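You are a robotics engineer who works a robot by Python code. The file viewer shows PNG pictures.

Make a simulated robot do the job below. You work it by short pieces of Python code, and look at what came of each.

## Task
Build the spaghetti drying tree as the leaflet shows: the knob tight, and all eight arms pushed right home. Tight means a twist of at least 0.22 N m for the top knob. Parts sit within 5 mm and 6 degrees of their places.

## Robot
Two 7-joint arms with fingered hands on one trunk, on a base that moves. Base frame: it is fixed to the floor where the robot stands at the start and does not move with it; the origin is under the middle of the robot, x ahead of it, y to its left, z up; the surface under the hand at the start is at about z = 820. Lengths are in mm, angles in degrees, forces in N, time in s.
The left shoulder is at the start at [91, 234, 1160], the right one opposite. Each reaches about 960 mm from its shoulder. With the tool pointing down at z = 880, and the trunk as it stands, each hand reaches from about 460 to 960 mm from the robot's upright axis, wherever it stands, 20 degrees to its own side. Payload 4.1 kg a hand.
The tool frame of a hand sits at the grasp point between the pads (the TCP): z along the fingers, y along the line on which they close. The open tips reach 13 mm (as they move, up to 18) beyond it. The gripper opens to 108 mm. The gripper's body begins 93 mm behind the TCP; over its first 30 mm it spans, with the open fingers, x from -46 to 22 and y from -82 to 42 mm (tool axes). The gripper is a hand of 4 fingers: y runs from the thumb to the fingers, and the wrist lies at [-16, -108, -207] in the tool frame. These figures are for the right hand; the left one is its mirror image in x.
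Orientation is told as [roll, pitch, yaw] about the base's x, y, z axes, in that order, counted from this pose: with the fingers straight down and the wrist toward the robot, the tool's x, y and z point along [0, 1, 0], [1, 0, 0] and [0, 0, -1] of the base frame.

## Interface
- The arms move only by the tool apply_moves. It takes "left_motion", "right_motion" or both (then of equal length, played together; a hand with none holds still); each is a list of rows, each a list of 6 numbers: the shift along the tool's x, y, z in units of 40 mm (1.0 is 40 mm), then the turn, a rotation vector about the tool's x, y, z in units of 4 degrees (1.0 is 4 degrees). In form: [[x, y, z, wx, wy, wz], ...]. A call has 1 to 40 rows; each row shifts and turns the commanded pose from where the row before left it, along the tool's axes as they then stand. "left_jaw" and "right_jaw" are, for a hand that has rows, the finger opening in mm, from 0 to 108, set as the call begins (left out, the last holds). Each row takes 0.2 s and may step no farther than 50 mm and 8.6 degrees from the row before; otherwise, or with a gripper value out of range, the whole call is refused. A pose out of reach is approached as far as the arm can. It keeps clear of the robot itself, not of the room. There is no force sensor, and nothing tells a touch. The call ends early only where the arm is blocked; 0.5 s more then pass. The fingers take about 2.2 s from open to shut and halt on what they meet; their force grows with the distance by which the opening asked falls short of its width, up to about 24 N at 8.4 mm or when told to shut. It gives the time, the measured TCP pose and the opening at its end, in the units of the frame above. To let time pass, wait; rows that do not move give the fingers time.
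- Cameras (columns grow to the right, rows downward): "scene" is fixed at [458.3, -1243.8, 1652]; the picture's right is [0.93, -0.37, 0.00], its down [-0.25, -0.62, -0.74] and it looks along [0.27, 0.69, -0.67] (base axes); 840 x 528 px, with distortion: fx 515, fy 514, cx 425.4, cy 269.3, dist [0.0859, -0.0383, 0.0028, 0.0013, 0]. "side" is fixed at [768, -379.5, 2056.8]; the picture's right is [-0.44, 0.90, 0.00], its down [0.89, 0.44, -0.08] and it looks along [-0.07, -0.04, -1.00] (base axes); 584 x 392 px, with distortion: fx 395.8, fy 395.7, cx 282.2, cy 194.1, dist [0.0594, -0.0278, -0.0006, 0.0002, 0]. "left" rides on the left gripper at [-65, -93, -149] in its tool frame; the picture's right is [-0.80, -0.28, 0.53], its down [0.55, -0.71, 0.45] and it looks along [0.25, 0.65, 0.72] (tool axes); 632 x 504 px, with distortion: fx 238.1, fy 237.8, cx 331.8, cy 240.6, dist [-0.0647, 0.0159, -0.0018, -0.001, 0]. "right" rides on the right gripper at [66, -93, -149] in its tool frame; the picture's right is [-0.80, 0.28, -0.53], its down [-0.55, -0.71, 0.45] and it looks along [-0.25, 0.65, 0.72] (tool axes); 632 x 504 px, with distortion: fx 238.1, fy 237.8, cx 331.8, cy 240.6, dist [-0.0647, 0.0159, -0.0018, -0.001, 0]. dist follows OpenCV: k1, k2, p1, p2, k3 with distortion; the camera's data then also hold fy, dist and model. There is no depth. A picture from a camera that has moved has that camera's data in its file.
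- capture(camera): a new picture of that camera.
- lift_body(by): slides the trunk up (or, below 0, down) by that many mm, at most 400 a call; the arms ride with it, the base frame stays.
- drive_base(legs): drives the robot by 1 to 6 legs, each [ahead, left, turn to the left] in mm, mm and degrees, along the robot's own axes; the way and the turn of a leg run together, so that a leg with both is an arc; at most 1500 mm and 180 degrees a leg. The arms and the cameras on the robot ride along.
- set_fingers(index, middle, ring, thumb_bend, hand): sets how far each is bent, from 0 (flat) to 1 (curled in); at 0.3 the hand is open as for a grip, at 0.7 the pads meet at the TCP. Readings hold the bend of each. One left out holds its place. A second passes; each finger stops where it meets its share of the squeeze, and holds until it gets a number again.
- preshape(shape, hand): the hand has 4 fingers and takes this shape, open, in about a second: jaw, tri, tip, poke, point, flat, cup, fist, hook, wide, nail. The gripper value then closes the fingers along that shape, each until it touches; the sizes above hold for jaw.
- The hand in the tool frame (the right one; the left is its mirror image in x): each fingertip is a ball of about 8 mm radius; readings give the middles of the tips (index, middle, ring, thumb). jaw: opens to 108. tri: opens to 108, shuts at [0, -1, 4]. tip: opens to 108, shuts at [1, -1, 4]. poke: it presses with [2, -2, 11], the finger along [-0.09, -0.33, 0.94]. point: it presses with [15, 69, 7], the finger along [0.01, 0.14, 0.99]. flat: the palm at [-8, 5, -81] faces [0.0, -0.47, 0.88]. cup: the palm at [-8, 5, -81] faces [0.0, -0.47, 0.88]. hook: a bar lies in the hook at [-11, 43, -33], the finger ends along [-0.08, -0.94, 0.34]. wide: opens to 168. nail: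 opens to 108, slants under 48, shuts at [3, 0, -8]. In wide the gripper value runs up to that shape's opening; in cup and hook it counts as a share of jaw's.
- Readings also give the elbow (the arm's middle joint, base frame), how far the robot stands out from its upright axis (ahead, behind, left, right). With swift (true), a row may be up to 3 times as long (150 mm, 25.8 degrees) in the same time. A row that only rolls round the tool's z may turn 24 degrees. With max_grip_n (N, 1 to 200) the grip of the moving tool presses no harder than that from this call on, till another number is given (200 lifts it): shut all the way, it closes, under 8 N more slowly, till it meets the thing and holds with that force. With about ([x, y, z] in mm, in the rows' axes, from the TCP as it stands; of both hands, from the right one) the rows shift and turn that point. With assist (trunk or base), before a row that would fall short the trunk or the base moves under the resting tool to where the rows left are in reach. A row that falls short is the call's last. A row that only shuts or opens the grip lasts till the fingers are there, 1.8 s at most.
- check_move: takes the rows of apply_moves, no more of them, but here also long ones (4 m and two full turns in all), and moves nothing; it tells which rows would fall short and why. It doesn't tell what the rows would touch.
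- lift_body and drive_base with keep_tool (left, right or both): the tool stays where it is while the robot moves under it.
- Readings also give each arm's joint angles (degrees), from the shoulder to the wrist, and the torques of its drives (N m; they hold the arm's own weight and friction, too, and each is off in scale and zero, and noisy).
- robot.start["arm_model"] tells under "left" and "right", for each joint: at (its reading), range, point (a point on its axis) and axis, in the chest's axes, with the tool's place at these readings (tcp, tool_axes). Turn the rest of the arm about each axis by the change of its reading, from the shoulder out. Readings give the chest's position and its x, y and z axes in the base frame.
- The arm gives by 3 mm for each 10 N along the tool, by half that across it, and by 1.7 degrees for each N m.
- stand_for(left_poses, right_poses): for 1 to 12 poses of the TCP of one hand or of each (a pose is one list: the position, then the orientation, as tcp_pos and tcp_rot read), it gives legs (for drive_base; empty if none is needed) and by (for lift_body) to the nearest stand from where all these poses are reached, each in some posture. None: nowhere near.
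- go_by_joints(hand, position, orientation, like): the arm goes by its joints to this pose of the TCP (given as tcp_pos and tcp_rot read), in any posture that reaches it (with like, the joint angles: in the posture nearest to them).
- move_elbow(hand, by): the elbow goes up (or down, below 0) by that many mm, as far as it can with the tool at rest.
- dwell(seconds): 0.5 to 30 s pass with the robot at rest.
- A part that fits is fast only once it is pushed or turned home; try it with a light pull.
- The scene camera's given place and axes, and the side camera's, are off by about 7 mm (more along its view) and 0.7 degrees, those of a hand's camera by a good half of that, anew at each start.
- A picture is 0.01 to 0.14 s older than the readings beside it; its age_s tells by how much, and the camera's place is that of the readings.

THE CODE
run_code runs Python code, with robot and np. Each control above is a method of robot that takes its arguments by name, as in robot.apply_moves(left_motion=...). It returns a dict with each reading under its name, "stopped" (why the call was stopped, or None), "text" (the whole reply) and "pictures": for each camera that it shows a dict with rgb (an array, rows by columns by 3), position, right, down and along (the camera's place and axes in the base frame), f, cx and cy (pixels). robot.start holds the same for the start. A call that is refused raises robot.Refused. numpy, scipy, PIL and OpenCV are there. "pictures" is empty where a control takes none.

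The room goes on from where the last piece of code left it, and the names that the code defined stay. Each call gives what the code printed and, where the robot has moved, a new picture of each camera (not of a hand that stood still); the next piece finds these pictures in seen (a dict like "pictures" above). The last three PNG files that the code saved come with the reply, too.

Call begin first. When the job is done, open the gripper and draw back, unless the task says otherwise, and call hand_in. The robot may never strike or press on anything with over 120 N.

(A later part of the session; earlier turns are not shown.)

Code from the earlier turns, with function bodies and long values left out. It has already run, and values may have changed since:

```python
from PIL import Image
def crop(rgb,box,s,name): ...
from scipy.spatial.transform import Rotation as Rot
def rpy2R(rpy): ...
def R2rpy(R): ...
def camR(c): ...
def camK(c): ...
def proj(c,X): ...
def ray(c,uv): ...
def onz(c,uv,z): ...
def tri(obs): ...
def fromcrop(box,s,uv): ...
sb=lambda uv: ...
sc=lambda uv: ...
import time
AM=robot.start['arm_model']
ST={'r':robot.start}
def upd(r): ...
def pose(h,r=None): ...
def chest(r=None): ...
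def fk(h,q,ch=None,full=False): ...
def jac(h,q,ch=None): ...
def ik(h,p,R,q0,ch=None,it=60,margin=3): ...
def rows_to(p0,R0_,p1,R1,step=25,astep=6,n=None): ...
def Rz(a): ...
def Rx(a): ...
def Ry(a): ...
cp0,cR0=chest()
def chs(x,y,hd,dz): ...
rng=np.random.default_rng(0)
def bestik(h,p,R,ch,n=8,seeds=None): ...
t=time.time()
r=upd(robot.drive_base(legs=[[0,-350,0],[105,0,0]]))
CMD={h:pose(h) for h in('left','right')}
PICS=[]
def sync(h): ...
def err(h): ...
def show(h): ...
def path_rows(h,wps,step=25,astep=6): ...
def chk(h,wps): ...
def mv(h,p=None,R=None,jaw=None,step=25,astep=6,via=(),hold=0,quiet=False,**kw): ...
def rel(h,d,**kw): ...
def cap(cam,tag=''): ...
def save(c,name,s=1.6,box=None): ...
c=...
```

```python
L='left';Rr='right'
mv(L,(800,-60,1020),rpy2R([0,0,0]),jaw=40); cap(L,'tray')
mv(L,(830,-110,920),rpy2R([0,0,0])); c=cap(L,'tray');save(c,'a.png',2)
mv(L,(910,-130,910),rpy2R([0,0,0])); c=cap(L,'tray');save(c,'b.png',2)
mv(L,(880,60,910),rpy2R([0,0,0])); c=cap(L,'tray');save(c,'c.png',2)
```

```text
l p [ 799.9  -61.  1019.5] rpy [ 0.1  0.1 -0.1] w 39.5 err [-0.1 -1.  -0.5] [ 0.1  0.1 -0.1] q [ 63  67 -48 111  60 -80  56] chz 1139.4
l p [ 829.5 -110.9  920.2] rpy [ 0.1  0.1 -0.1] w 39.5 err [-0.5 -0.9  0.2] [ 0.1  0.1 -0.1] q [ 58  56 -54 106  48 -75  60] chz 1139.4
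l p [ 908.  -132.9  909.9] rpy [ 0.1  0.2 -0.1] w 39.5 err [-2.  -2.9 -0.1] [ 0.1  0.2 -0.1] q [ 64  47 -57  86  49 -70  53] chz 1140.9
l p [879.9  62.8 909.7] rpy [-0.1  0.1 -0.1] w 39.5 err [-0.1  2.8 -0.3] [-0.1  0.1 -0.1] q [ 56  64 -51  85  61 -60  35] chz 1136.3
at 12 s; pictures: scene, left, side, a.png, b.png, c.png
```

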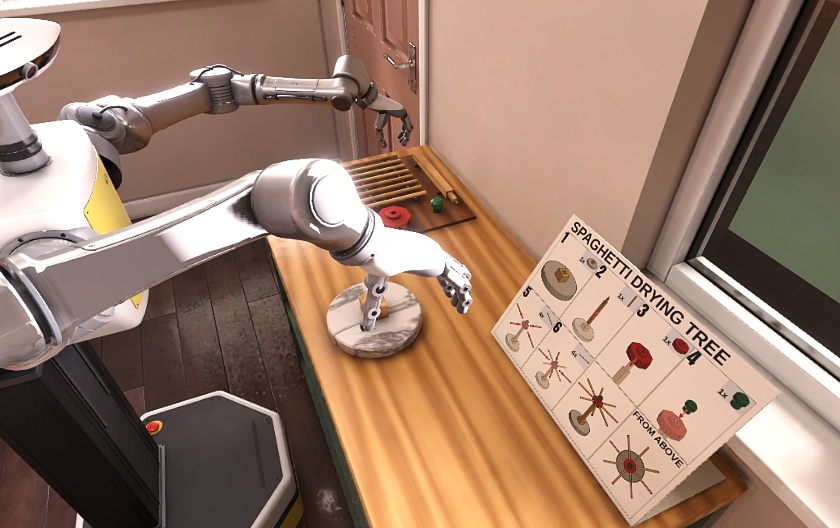

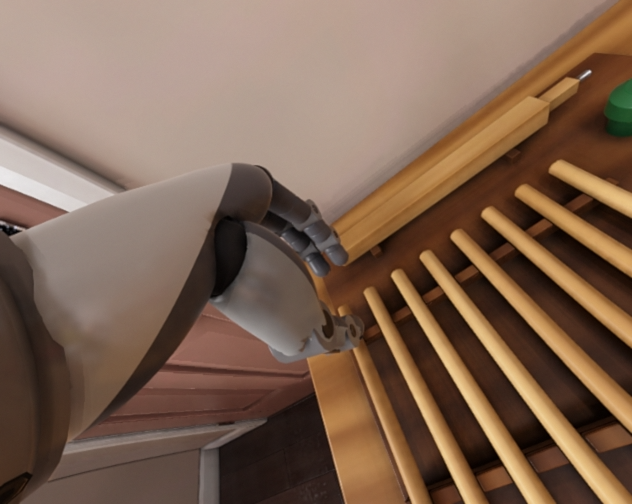

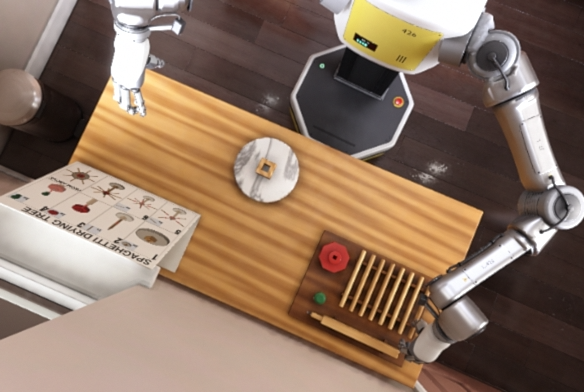

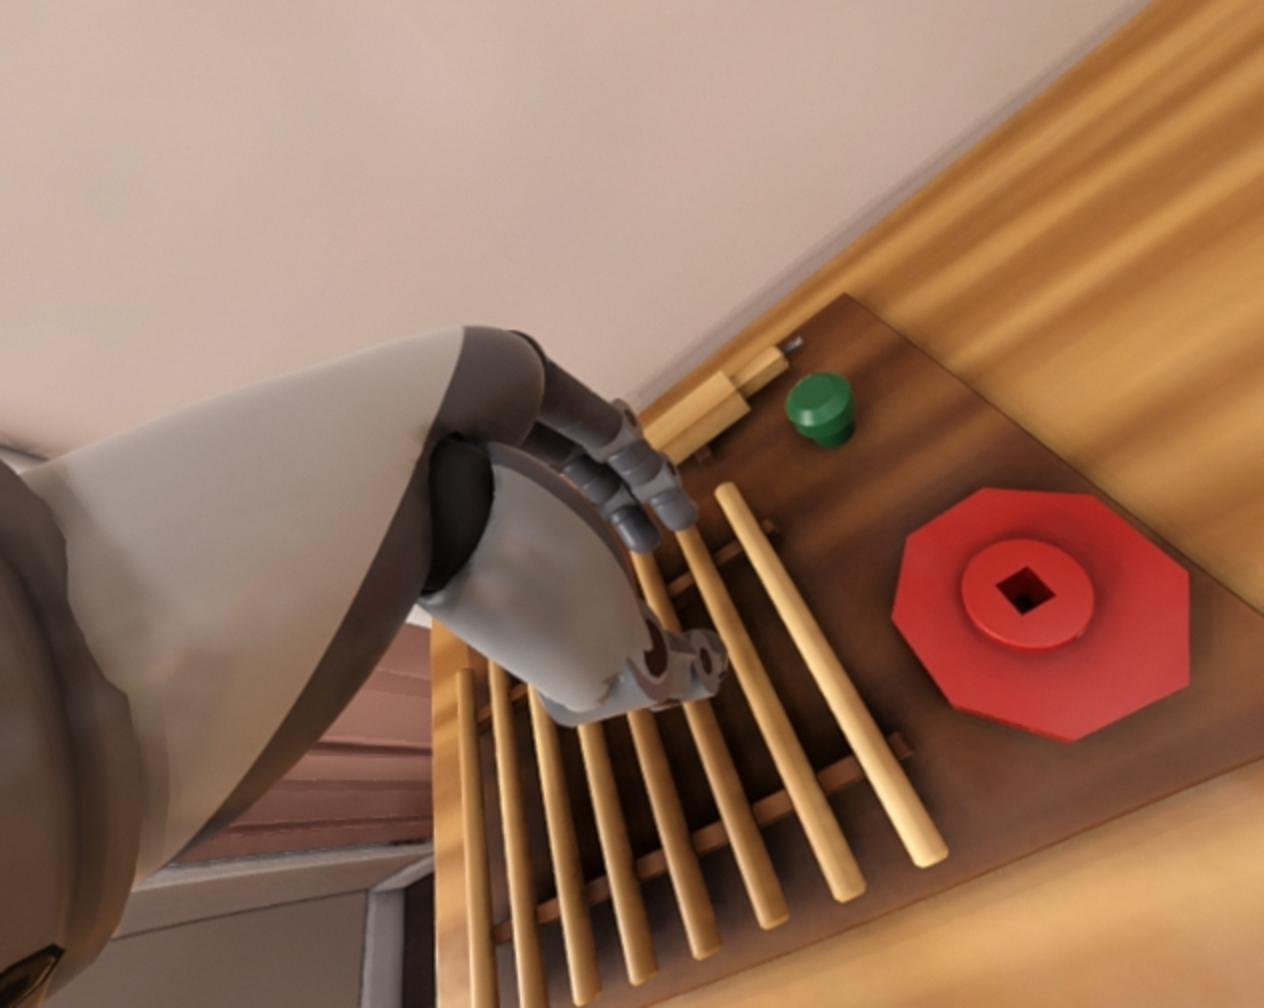

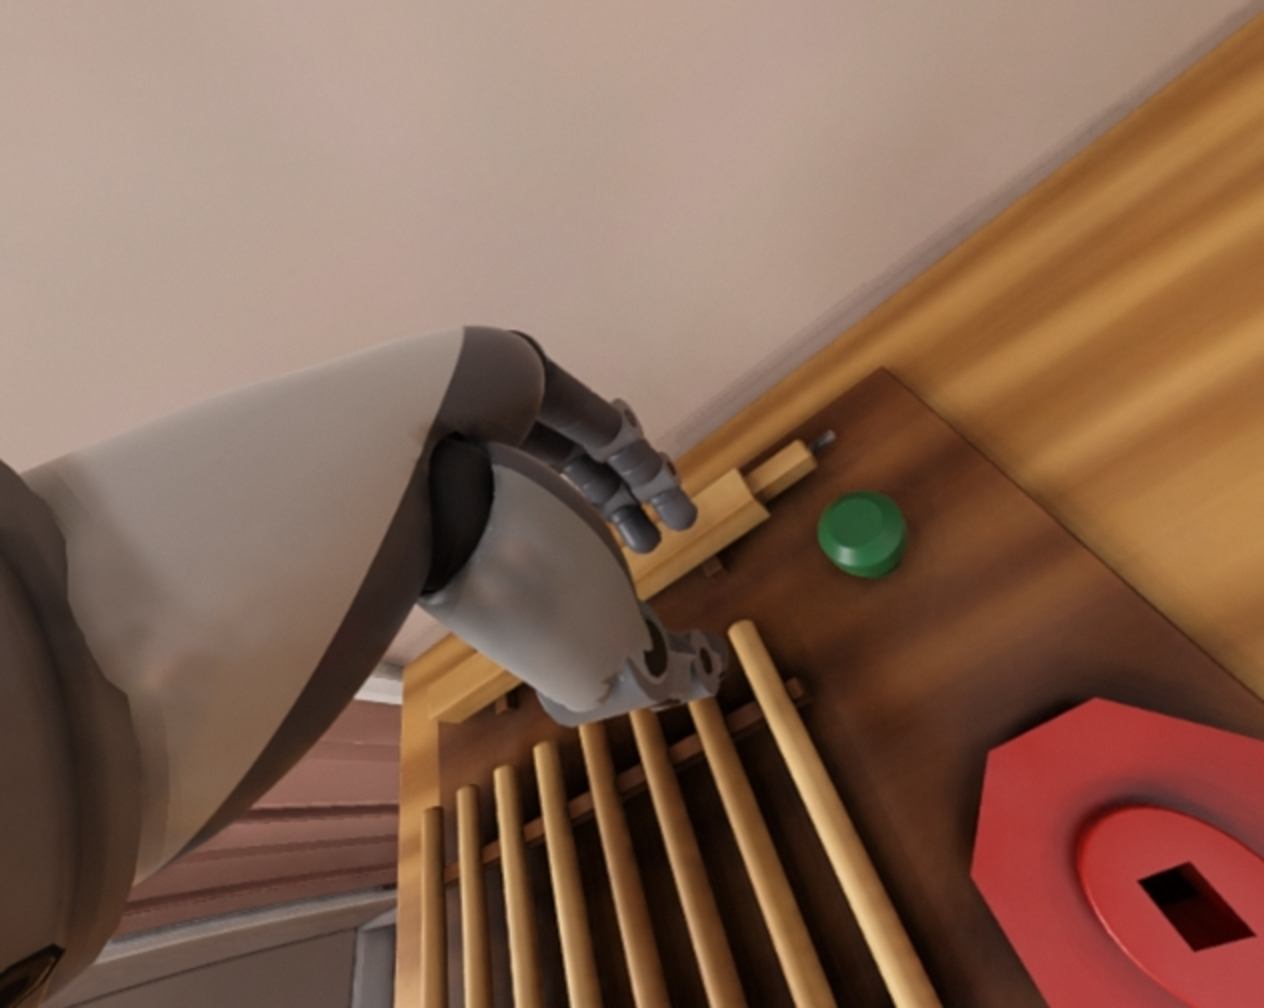

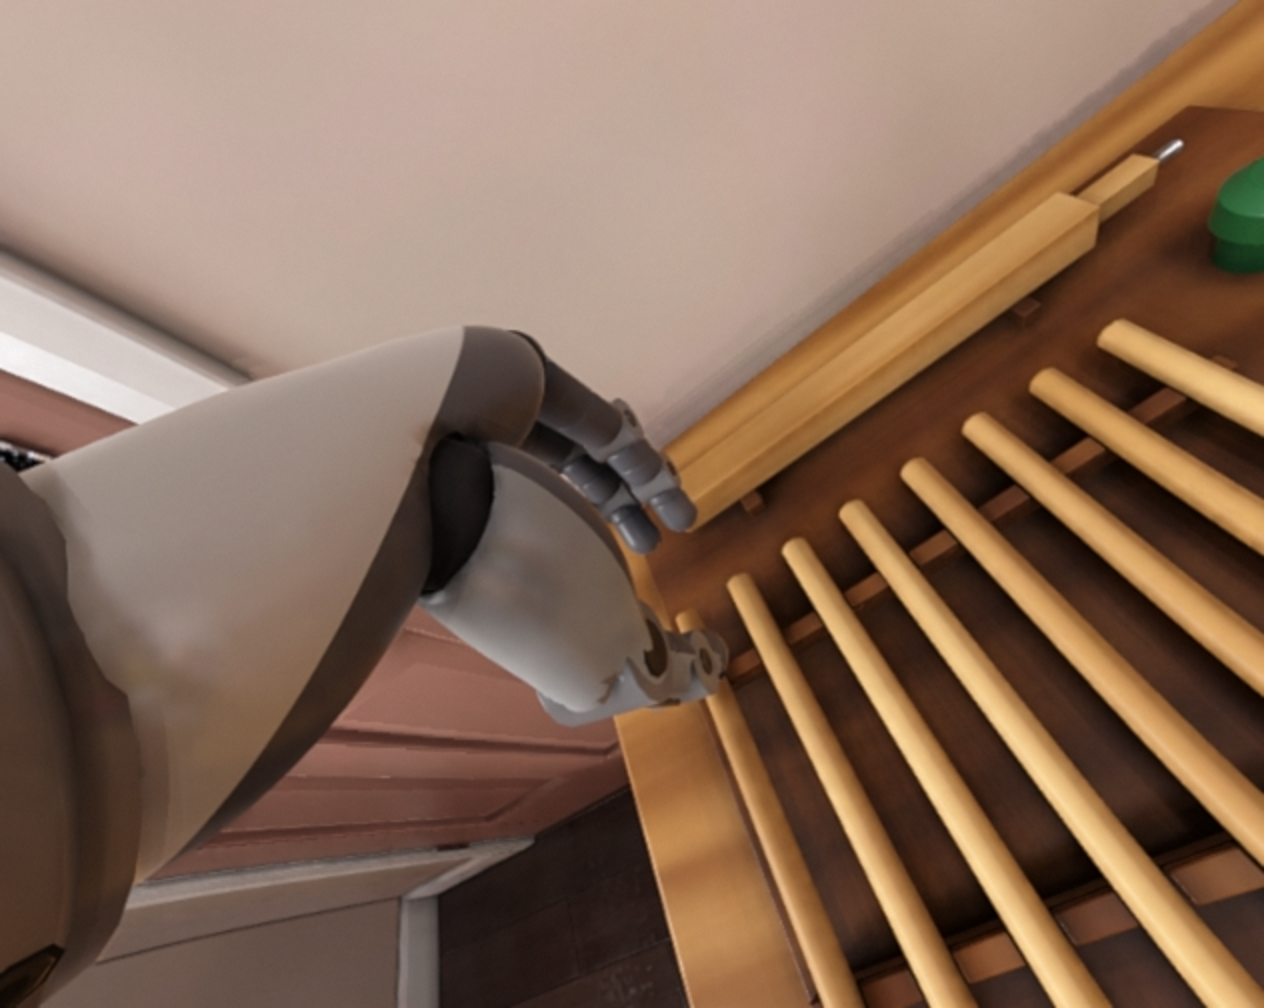

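```python
show(L)
for i in range(2):
    upd(robot.dwell(seconds=1.0)); show(L)
mv(L,hold=1)
mv(L,(860,-100,930),rpy2R([0,0,-40]),hold=3); cap(L,'cal'); show(L)
upd(robot.dwell(seconds=1.0)); show(L)
```

```text
l p [879.9  62.8 909.7] rpy [-0.1  0.1 -0.1] w 39.5 err [-0.1  2.8 -0.3] [-0.1  0.1 -0.1] q [ 56  64 -51  85  61 -60  35] chz 1136.3
l p [881.   62.  909.9] rpy [ 0.2  0.2 -0.1] w 39.5 err [ 1.   2.  -0.1] [ 0.2  0.2 -0.1] q [ 56  64 -51  85  60 -60  36] chz 1136.3
l p [881.   61.9 909.9] rpy [ 0.2  0.2 -0.1] w 39.5 err [ 1.   1.9 -0.1] [ 0.2  0.2 -0.1] q [ 56  64 -51  85  60 -60  36] chz 1136.3
l p [881.   62.  909.9] rpy [ 0.2  0.2 -0.1] w 39.5 err [ 1.   2.  -0.1] [ 0.2  0.2 -0.1] q [ 56  64 -51  85  60 -60  36] chz 1136.3
l p [859.3 -99.7 929.3] rpy [  0.   -0.2 -39.9] w 39.5 err [-0.7  0.3 -0.7] [-0.13 -0.15  0.1 ] q [ 61  57 -50  90  79 -61   2] chz 1145.0
l p [859.3 -99.7 929.3] rpy [  0.   -0.2 -39.9] w 39.5 err [-0.7  0.3 -0.7] [-0.13 -0.15  0.1 ] q [ 61  57 -50  90  79 -61   2] chz 1145.0
l p [859.3 -99.7 929.3] rpy [  0.   -0.2 -39.9] w 39.5 err [-0.7  0.3 -0.7] [-0.13 -0.15  0.1 ] q [ 61  57 -50  90  79 -61   2] chz 1145.0
at 18 s; pictures: scene, left, side
```

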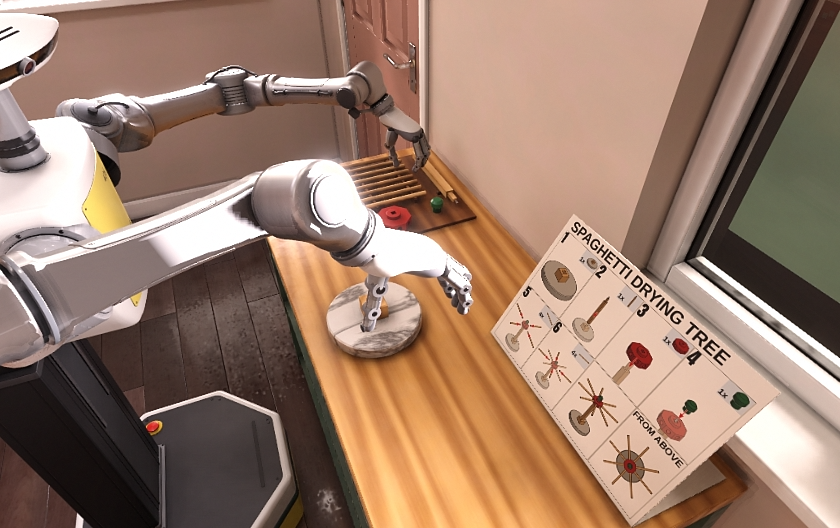

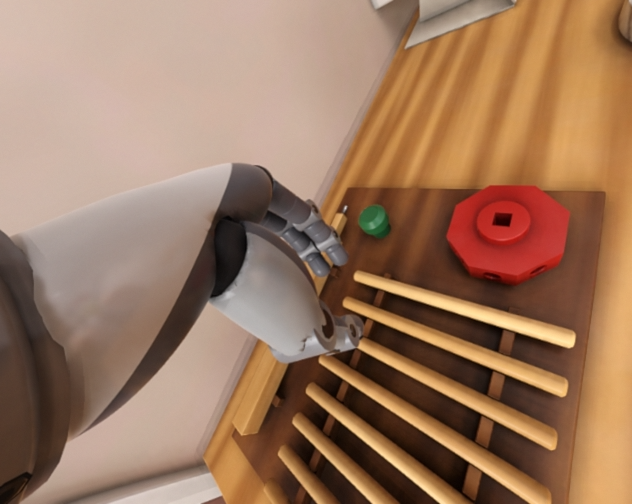

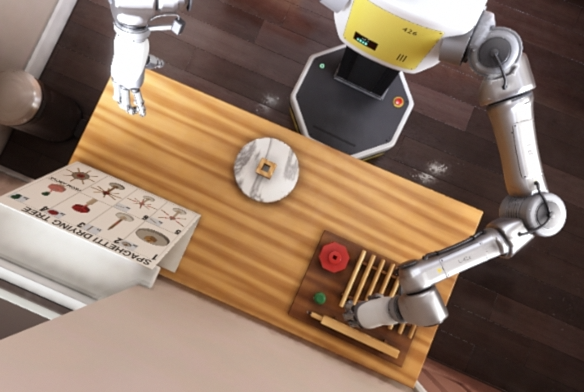

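```python
def view(h,p,rpy,tag='cal',**k):
    mv(h,p,rpy2R(rpy),hold=2,**k); upd(robot.dwell(seconds=0.5)); return cap(h,tag)
def sheet(cs,name,cols=3,s=0.8):
    ims=[Image.fromarray(c['rgb'].astype(np.uint8)).resize((int(632*s),int(504*s))) for c in cs]
    W,H=ims[0].size;o=Image.new('RGB',(W*cols,H*((len(ims)+cols-1)//cols)))
    for i,m in enumerate(ims): o.paste(m,(W*(i%cols),H*(i//cols)))
    o.save(name)
n0=len(PICS)
view(L,(830,-190,935),[0,0,-85])
view(L,(830,-270,935),[0,0,-60])
view(L,(800,-130,950),[0,-25,15])
view(L,(830,-150,960),[15,20,-10])
view(L,(690,-430,940),[0,0,0])
view(L,(690,-500,940),[0,0,-45])
view(L,(650,-540,945),[0,0,-85])
view(L,(650,-420,940),[-35,0,-10])
view(L,(700,-400,1020),[0,10,-20])
sheet(PICS[n0:],'a.png')
```

```text
l p [ 829.7 -187.8  936.2] rpy [  0.    0.  -84.9] w 39.5 err [-0.3  2.2  1.2] [0.  0.  0.1] q [ 68  46 -47  78 102 -77 -44] chz 1142.2
l p [ 829.2 -268.2  936.6] rpy [  0.   -0.3 -59.9] w 39.5 err [-0.8  1.8  1.6] [-0.26 -0.15  0.1 ] q [ 68  45 -54  92  82 -63  -3] chz 1141.6
l p [ 800.  -128.5  952.7] rpy [ -0.2 -24.9  15.3] w 39.5 err [0.  1.5 2.7] [-0.2   0.05  0.22] q [ 46  49 -50 119   6 -90  78] chz 1142.8
l p [ 829.8 -149.2  960.9] rpy [ 14.9  20.1 -10. ] w 39.5 err [-0.2  0.8  0.9] [-0.08  0.11  0.03] q [  70   42  -52   89   58 -100   35] chz 1144.7
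l p [ 688.6 -429.1  939.5] rpy [ 0.1  0.2 -0.1] w 39.5 err [-1.4  0.9 -0.5] [ 0.1  0.2 -0.1] q [  74   25  -68  116   42 -104   95] chz 1142.9
l p [ 688.2 -500.3  940.4] rpy [  0.    0.  -45.2] w 39.5 err [-1.8 -0.3  0.4] [ 0.   0.  -0.2] q [ 76  26 -68 110  51 -73  54] chz 1143.3
l p [ 649.2 -539.4  946.5] rpy [  0.1   0.1 -85. ] w 39.5 err [-0.8  0.6  1.5] [ 0.11 -0.09 -0.  ] q [ 80  24 -66 103  78 -60  10] chz 1145.4
l p [ 650.5 -421.4  940.5] rpy [-34.9   0.   -9.7] w 39.5 err [ 0.5 -1.4  0.5] [ 0.1  -0.02  0.3 ] q [ 50  35 -54 130  34 -74  92] chz 1144.3
l p [ 697.7 -399.8 1021.1] rpy [  0.3  10.2 -20.1] w 39.5 err [-2.3  0.2  1.1] [ 0.35  0.09 -0.15] q [ 81  33 -58 113  65 -95  70] chz 1143.6
at 46 s; pictures: scene, left, side, a.png
```

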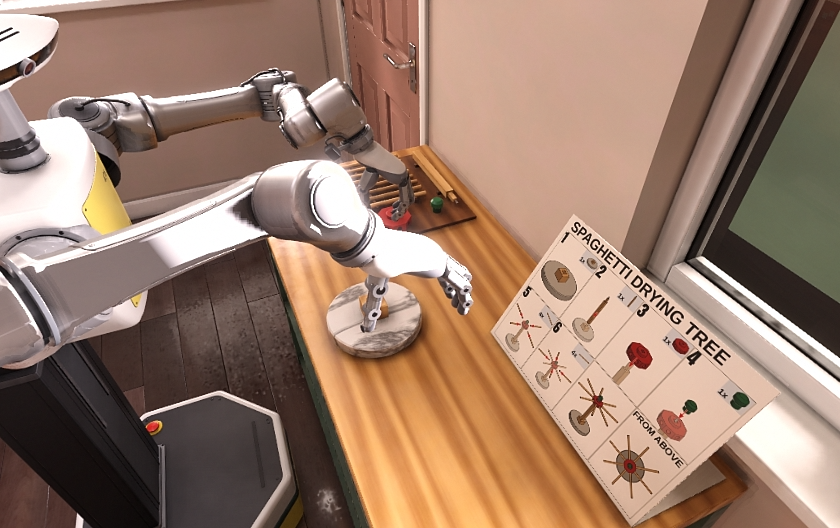

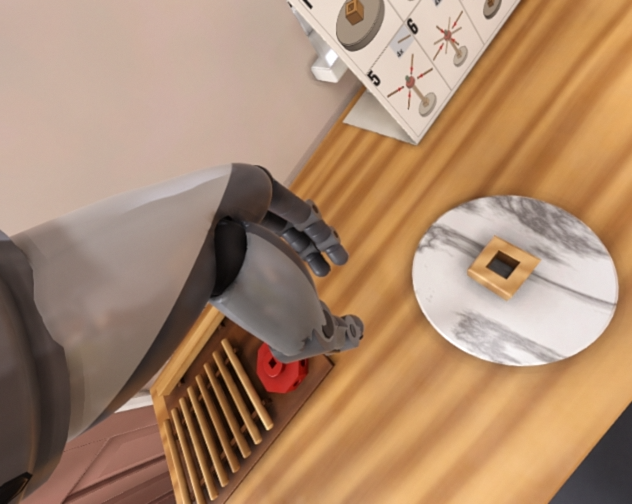

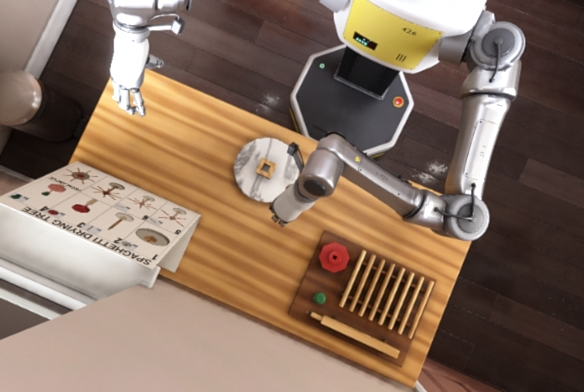

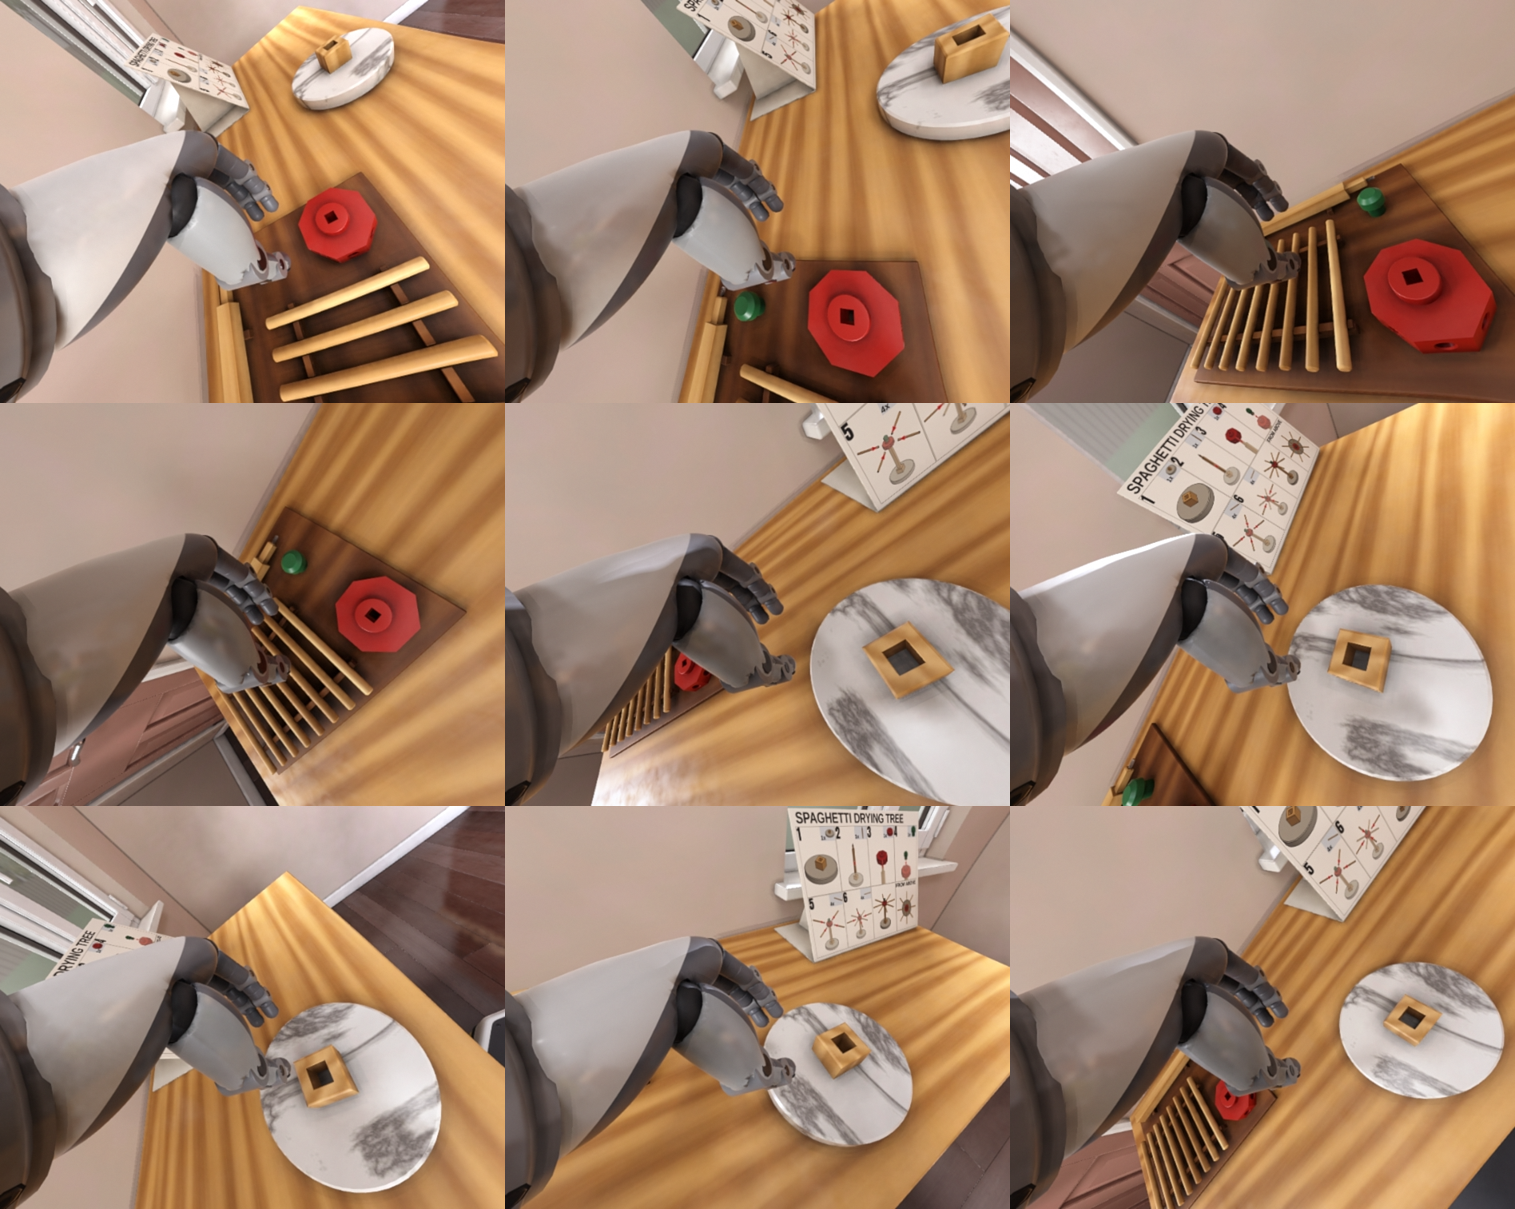

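```python
mv(L,(820,40,1020),rpy2R([0,0,0]))
n0=len(PICS)
view(Rr,(660,-620,1020),[0,0,0],jaw=40)
view(Rr,(690,-575,940),[0,0,0])
view(Rr,(690,-505,940),[0,0,45])
view(Rr,(650,-465,945),[0,0,85])
view(Rr,(650,-585,940),[35,0,10])
view(Rr,(720,-560,960),[0,20,20])
view(Rr,(790,-300,940),[0,0,30])
view(Rr,(760,-330,940),[20,-15,20])
view(Rr,(680,-640,1000),[0,-20,-10])
sheet(PICS[n0:],'a.png')
```

```text
l p [ 820.1   40.8 1021.4] rpy [-0.3  0.1  0. ] w 39.5 err [0.1 0.8 1.4] [-0.3  0.1  0. ] q [ 59  73 -45 102  66 -72  42] chz 1141.7
r p [ 659.5 -619.7 1022.3] rpy [0.1 0.2 0. ] w 38.5 err [-0.5  0.3  2.3] [ 0.1  0.2 -0. ] q [-43 140  38 134  62 -42  93] chz 1144.4
r p [ 685.9 -578.3  946.3] rpy [ 0.  -0.1 -0.3] w 38.3 err [-4.1 -3.3  6.3] [-0.  -0.1 -0.3] q [-66 146  53 128  48 -48 103] chz 1142.4
r p [ 685.1 -558.8  946.3] rpy [ 0.3 -0.2 13.8] w 38.3 err [ -4.9 -53.8   6.3] [  0.36  -0.03 -31.2 ] q [-66 146  52 127  46 -37  92] chz 1142.4
r p [ 677.8 -531.9  949.2] rpy [-0.1 -0.2 34. ] w 38.3 err [ 27.8 -66.9   4.2] [  0.13  -0.19 -51.  ] q [-66 146  53 125  53 -25  70] chz 1143.3
r p [ 604.7 -592.6  945.5] rpy [ 29.5  -3.6 -27.3] w 38.3 err [-45.3  -7.6   5.5] [ -6.08  -2.78 -37.43] q [-54 140  21 144   1 -50 172] chz 1143.6
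r p [ 666.  -611.5  964.5] rpy [ -2.8  15.5 -19.5] w 38.3 err [-54.  -51.5   4.5] [ -2.7   -4.6  -38.62] q [-66 146  63 122  82 -62  94] chz 1143.4
r p [ 666.4 -611.4  964.3] rpy [ -2.8  15.4 -19.5] w 38.3 err [-123.6 -311.4   24.3] [ -4.31  15.55 -48.81] q [-66 146  63 122  82 -62  94] chz 1143.4
r p [ 625.9 -609.5  979.9] rpy [ 14.5  -0.6 -28.2] w 38.3 err [-134.1 -279.5   39.9] [ -4.56  15.2  -48.65] q [-56 137  45 143  44 -58 136] chz 1143.8
r p [ 616.4 -615.1  984.6] rpy [ 13.5  -0.7 -29.3] w 38.3 err [-63.6  24.9 -15.4] [ 19.09  13.65 -16.59] q [-67 133  58 144  46 -66 132] chz 1144.7
at 70 s; pictures: scene, right, left, side, a.png
```

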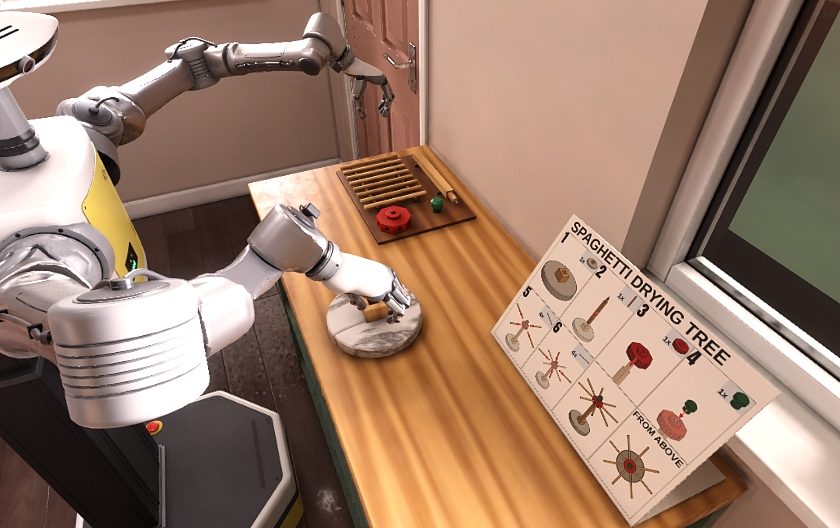

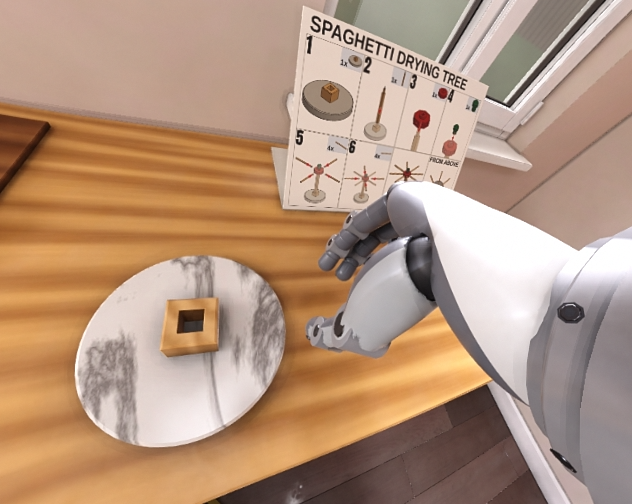

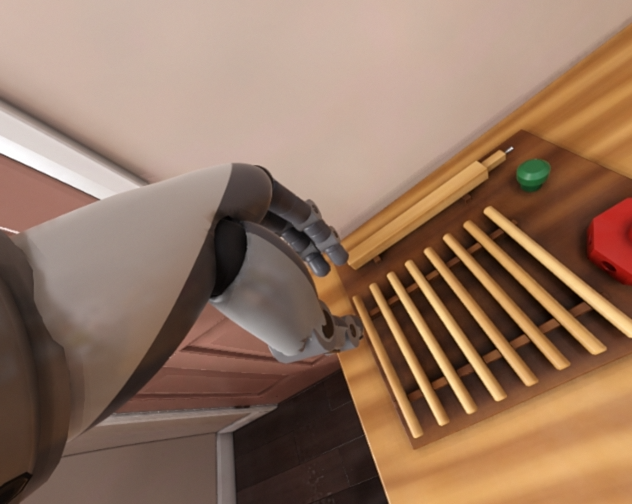

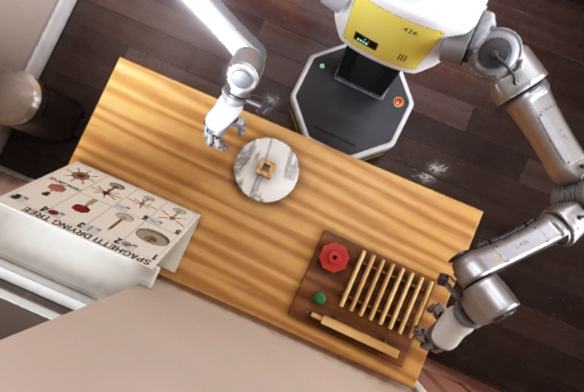

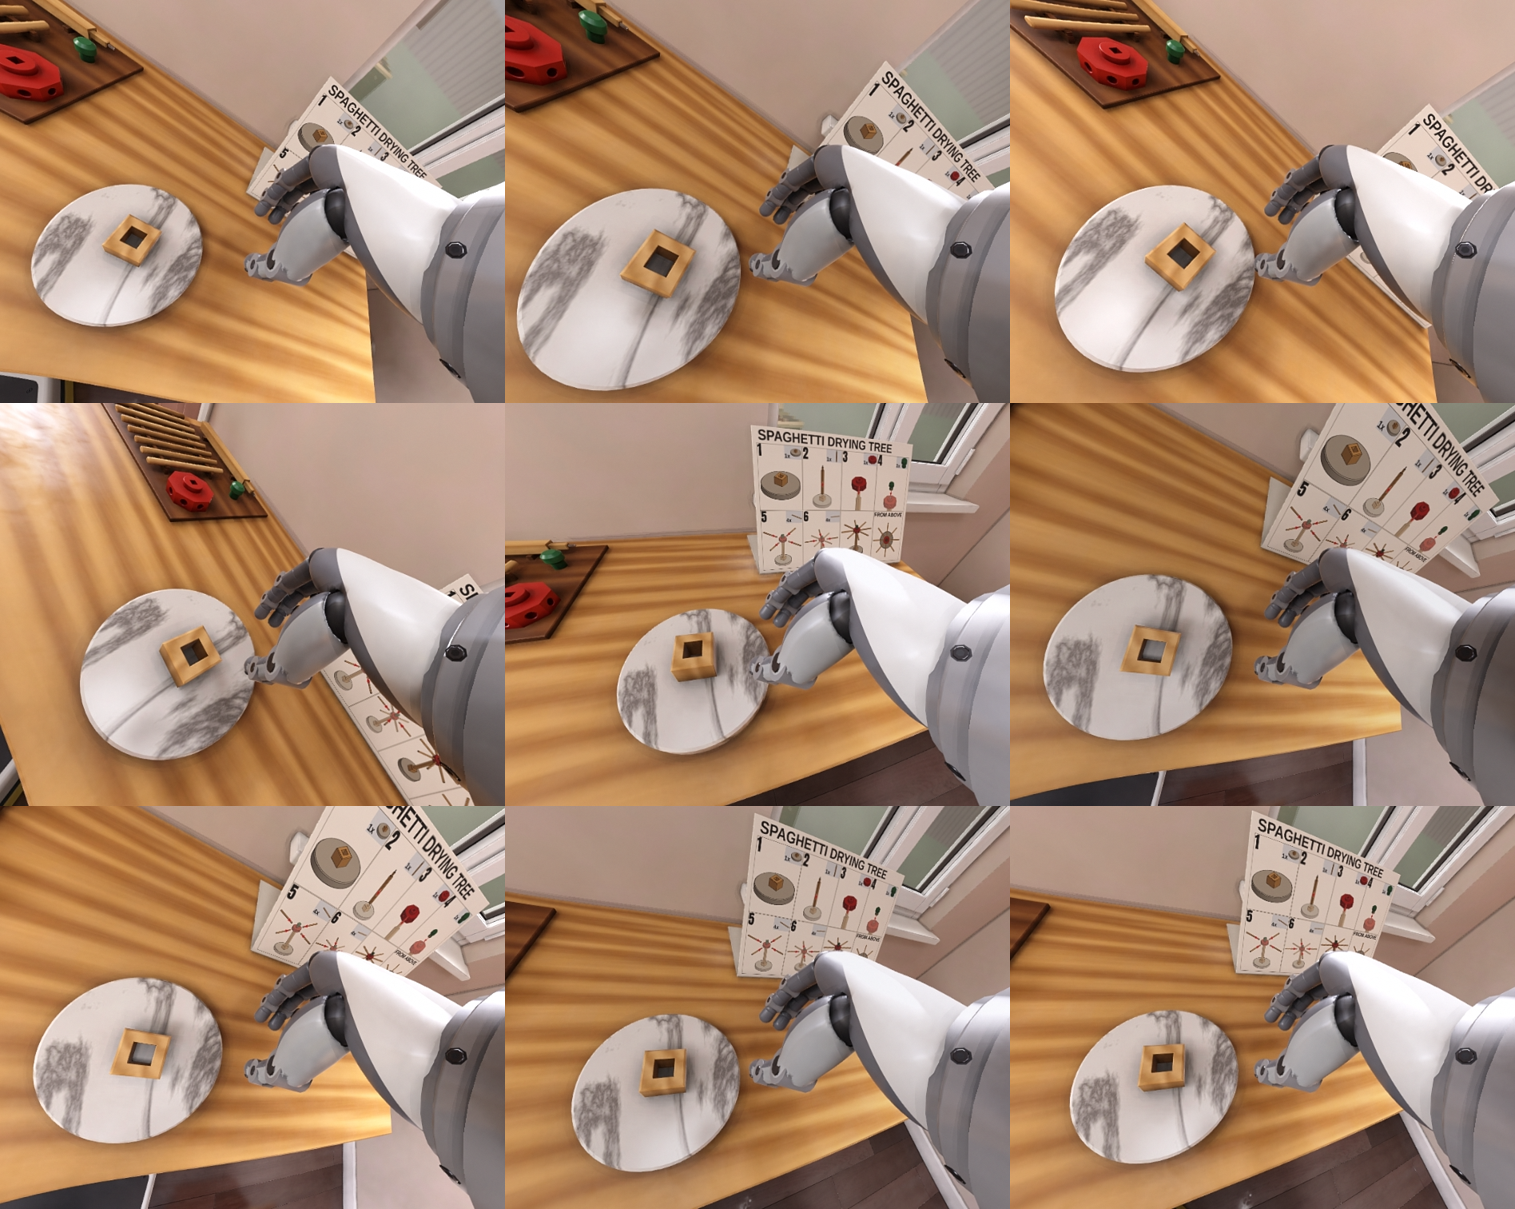

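```python
def mv(h,p=None,R=None,jaw=None,step=25,astep=6,via=(),hold=0,quiet=False,tol=(6,2.5),check=True,**kw):
    p=CMD[h][0] if p is None else np.array(p,float); R=CMD[h][1] if R is None else R
    rows,end=path_rows(h,list(via)+[(p,R)],step,astep); rows+=[[0]*6]*hold
    for i in range(0,len(rows),40):
        a={h+'_motion':rows[i:i+40]}
        if check:
            t=robot.check_move(**a)['text']
            if not t.startswith('every row is in reach'):
                if i: sync(h)
                raise RuntimeError('check: '+t)
        if jaw is not None: a[h+'_jaw']=float(jaw)
        r=upd(robot.apply_moves(**a,**kw)); ST['txt']=r['text']
        extra=[l for l in r['text'].split('\n') if not l.startswith(('time_s','left_','right_','trunk travel','robot x','stands out','chest '))]
        if extra: print('MSG',extra)
        if r['stopped']:
            sync(h); show(h); raise RuntimeError('stopped')
    CMD[h]=end
    if not quiet: show(h)
    e=err(h)
    if np.linalg.norm(e[0])>tol[0] or np.linalg.norm(e[1])>tol[1]:
        show(h); raise RuntimeError('large error')
    return r
def gj(h,p,R,like=None):
    a=dict(hand=h,position=[float(x) for x in p],orientation=[float(x) for x in R2rpy(R)])
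    if like is not None: a['like']=[float(x) for x in like]
    r=upd(robot.go_by_joints(**a)); CMD[h]=(np.array(p,float),R); show(h); return r
sync(Rr)
mv(Rr,(620,-720,1100),rpy2R([0,0,-10]))
q,e=ik(Rr,np.array([680,-700,1100.]),rpy2R([0,0,0]),[60,57,-50,100,60,-70,50]);print(q,e)
```

```text
MSG ["right joints allow a turn about the tool's z of: [110.0, -170.0]"]
r p [ 619.4 -719.8 1100. ] rpy [ -0.2   0.3 -10.2] w 38.3 err [-0.6  0.2  0. ] [-0.14  0.33 -0.2 ] q [-37 119  50 134  80 -64  74] chz 1143.2
[ 58.95  85.67 -36.12 128.98  74.84 -81.82  58.97] 0.004140562883375419
at 72 s; pictures: scene, right, side
```

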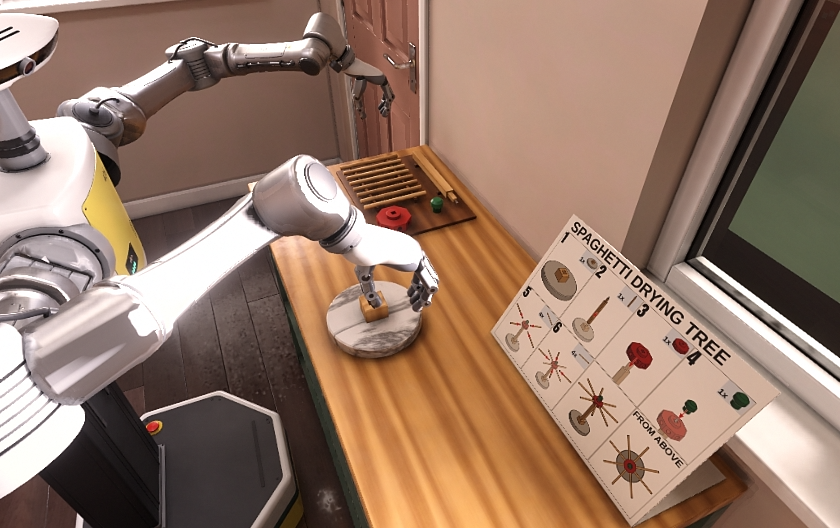

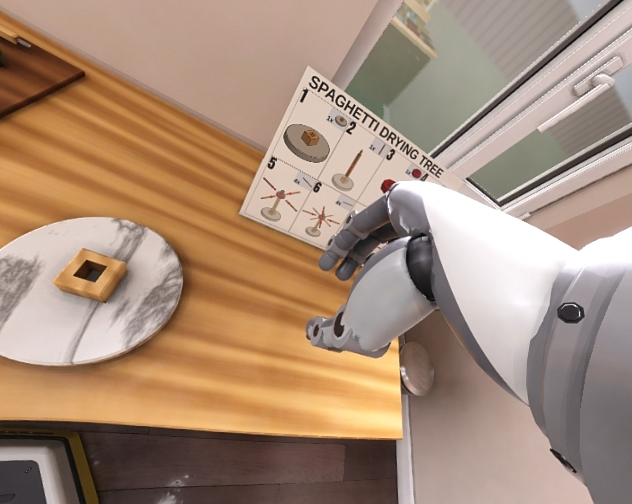

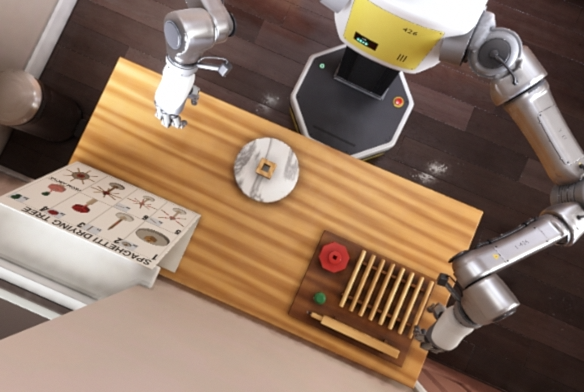

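```python
q0=np.array(ST['r']['right_joint angles'])
q,e=ik(Rr,np.array([660,-660,1100.]),rpy2R([0,0,0]),[60,57,-50,100,60,-70,50]);print(q,e)
for t in np.linspace(0,1,6):
    p,R,pts,_=fk(Rr,q0+(q-q0)*t,full=True);print(p.round(),pts[3].round())
gj(Rr,(660,-660,1100),rpy2R([0,0,0]),q)
n0=len(PICS)
view(Rr,(690,-505,940),[0,0,45])
view(Rr,(650,-465,945),[0,0,85])
view(Rr,(650,-585,940),[35,0,10])
view(Rr,(790,-300,940),[0,0,30])
view(Rr,(760,-330,940),[20,-15,20])
view(Rr,(800,-220,940),[0,0,70])
sheet(PICS[n0:],'a.png')
```

```text
[ 61.52  82.69 -36.57 134.42  74.06 -86.51  66.01] 0.006652133627897153
[ 615. -718. 1103.] [ 238. -928. 1325.]
[ 607. -770. 1117.] [ 206. -949. 1294.]
[ 607. -788. 1111.] [ 204. -965. 1250.]
[ 621. -771. 1099.] [ 235. -972. 1209.]
[ 642. -724. 1093.] [ 291. -964. 1188.]
[ 660. -660. 1100.] [ 358. -938. 1197.]
r p [ 660.3 -661.1 1100.3] rpy [ 0.1 -0.2 -0.3] w 38.3 err [ 0.3 -1.1  0.3] [ 0.1 -0.2 -0.3] q [ 60  82 -34 135  74 -88  66] chz 1143.8
MSG ["right joints allow a turn about the tool's z of: [130.0, -200.0]"]
r p [ 691.2 -508.2  938.3] rpy [ 0.   0.2 44.9] w 38.3 err [ 1.2 -3.2 -1.7] [-0.14  0.14 -0.1 ] q [ 54  60 -49 128  64 -68  30] chz 1145.2
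MSG ["right joints allow a turn about the tool's z of: [150.0, -180.0]"]
r p [ 651.2 -465.   945.9] rpy [-0.1 -0.2 85.1] w 38.3 err [1.2 0.  0.9] [ 0.19 -0.12  0.1 ] q [ 59  57 -47 123  93 -67 -13] chz 1145.2
MSG ["right joints allow a turn about the tool's z of: [120.0, -220.0]"]
r p [ 650.  -587.   938.8] rpy [35.   0.2 10.1] w 38.3 err [ 0.  -2.  -1.2] [-0.03  0.2   0.1 ] q [ 29  78 -34 133  69 -43  63] chz 1143.5
MSG ["right joints allow a turn about the tool's z of: [130.0, -110.0]"]
r p [ 790.6 -299.6  940.7] rpy [ 0.3 -0.1 30.1] w 38.3 err [0.6 0.4 0.7] [0.31 0.06 0.1 ] q [ 74  30 -64  99  50 -74  53] chz 1141.0
MSG ["right joints allow a turn about the tool's z of: [110.0, -40.0]"]
r p [ 760.2 -329.1  940. ] rpy [ 20.  -14.9  20. ] w 38.3 err [0.2 0.9 0. ] [-0.03  0.09  0.  ] q [ 55  37 -56 115  31 -61  69] chz 1143.1
MSG ["right joints allow a turn about the tool's z of: [140.0, -40.0]"]
r p [ 798.7 -220.   939.9] rpy [ 0.2  0.  69.9] w 38.3 err [-1.3  0.  -0.1] [ 0.07  0.19 -0.1 ] q [ 83  23 -67  80  83 -57   2] chz 1142.1
at 95 s; pictures: scene, right, side, a.png
```

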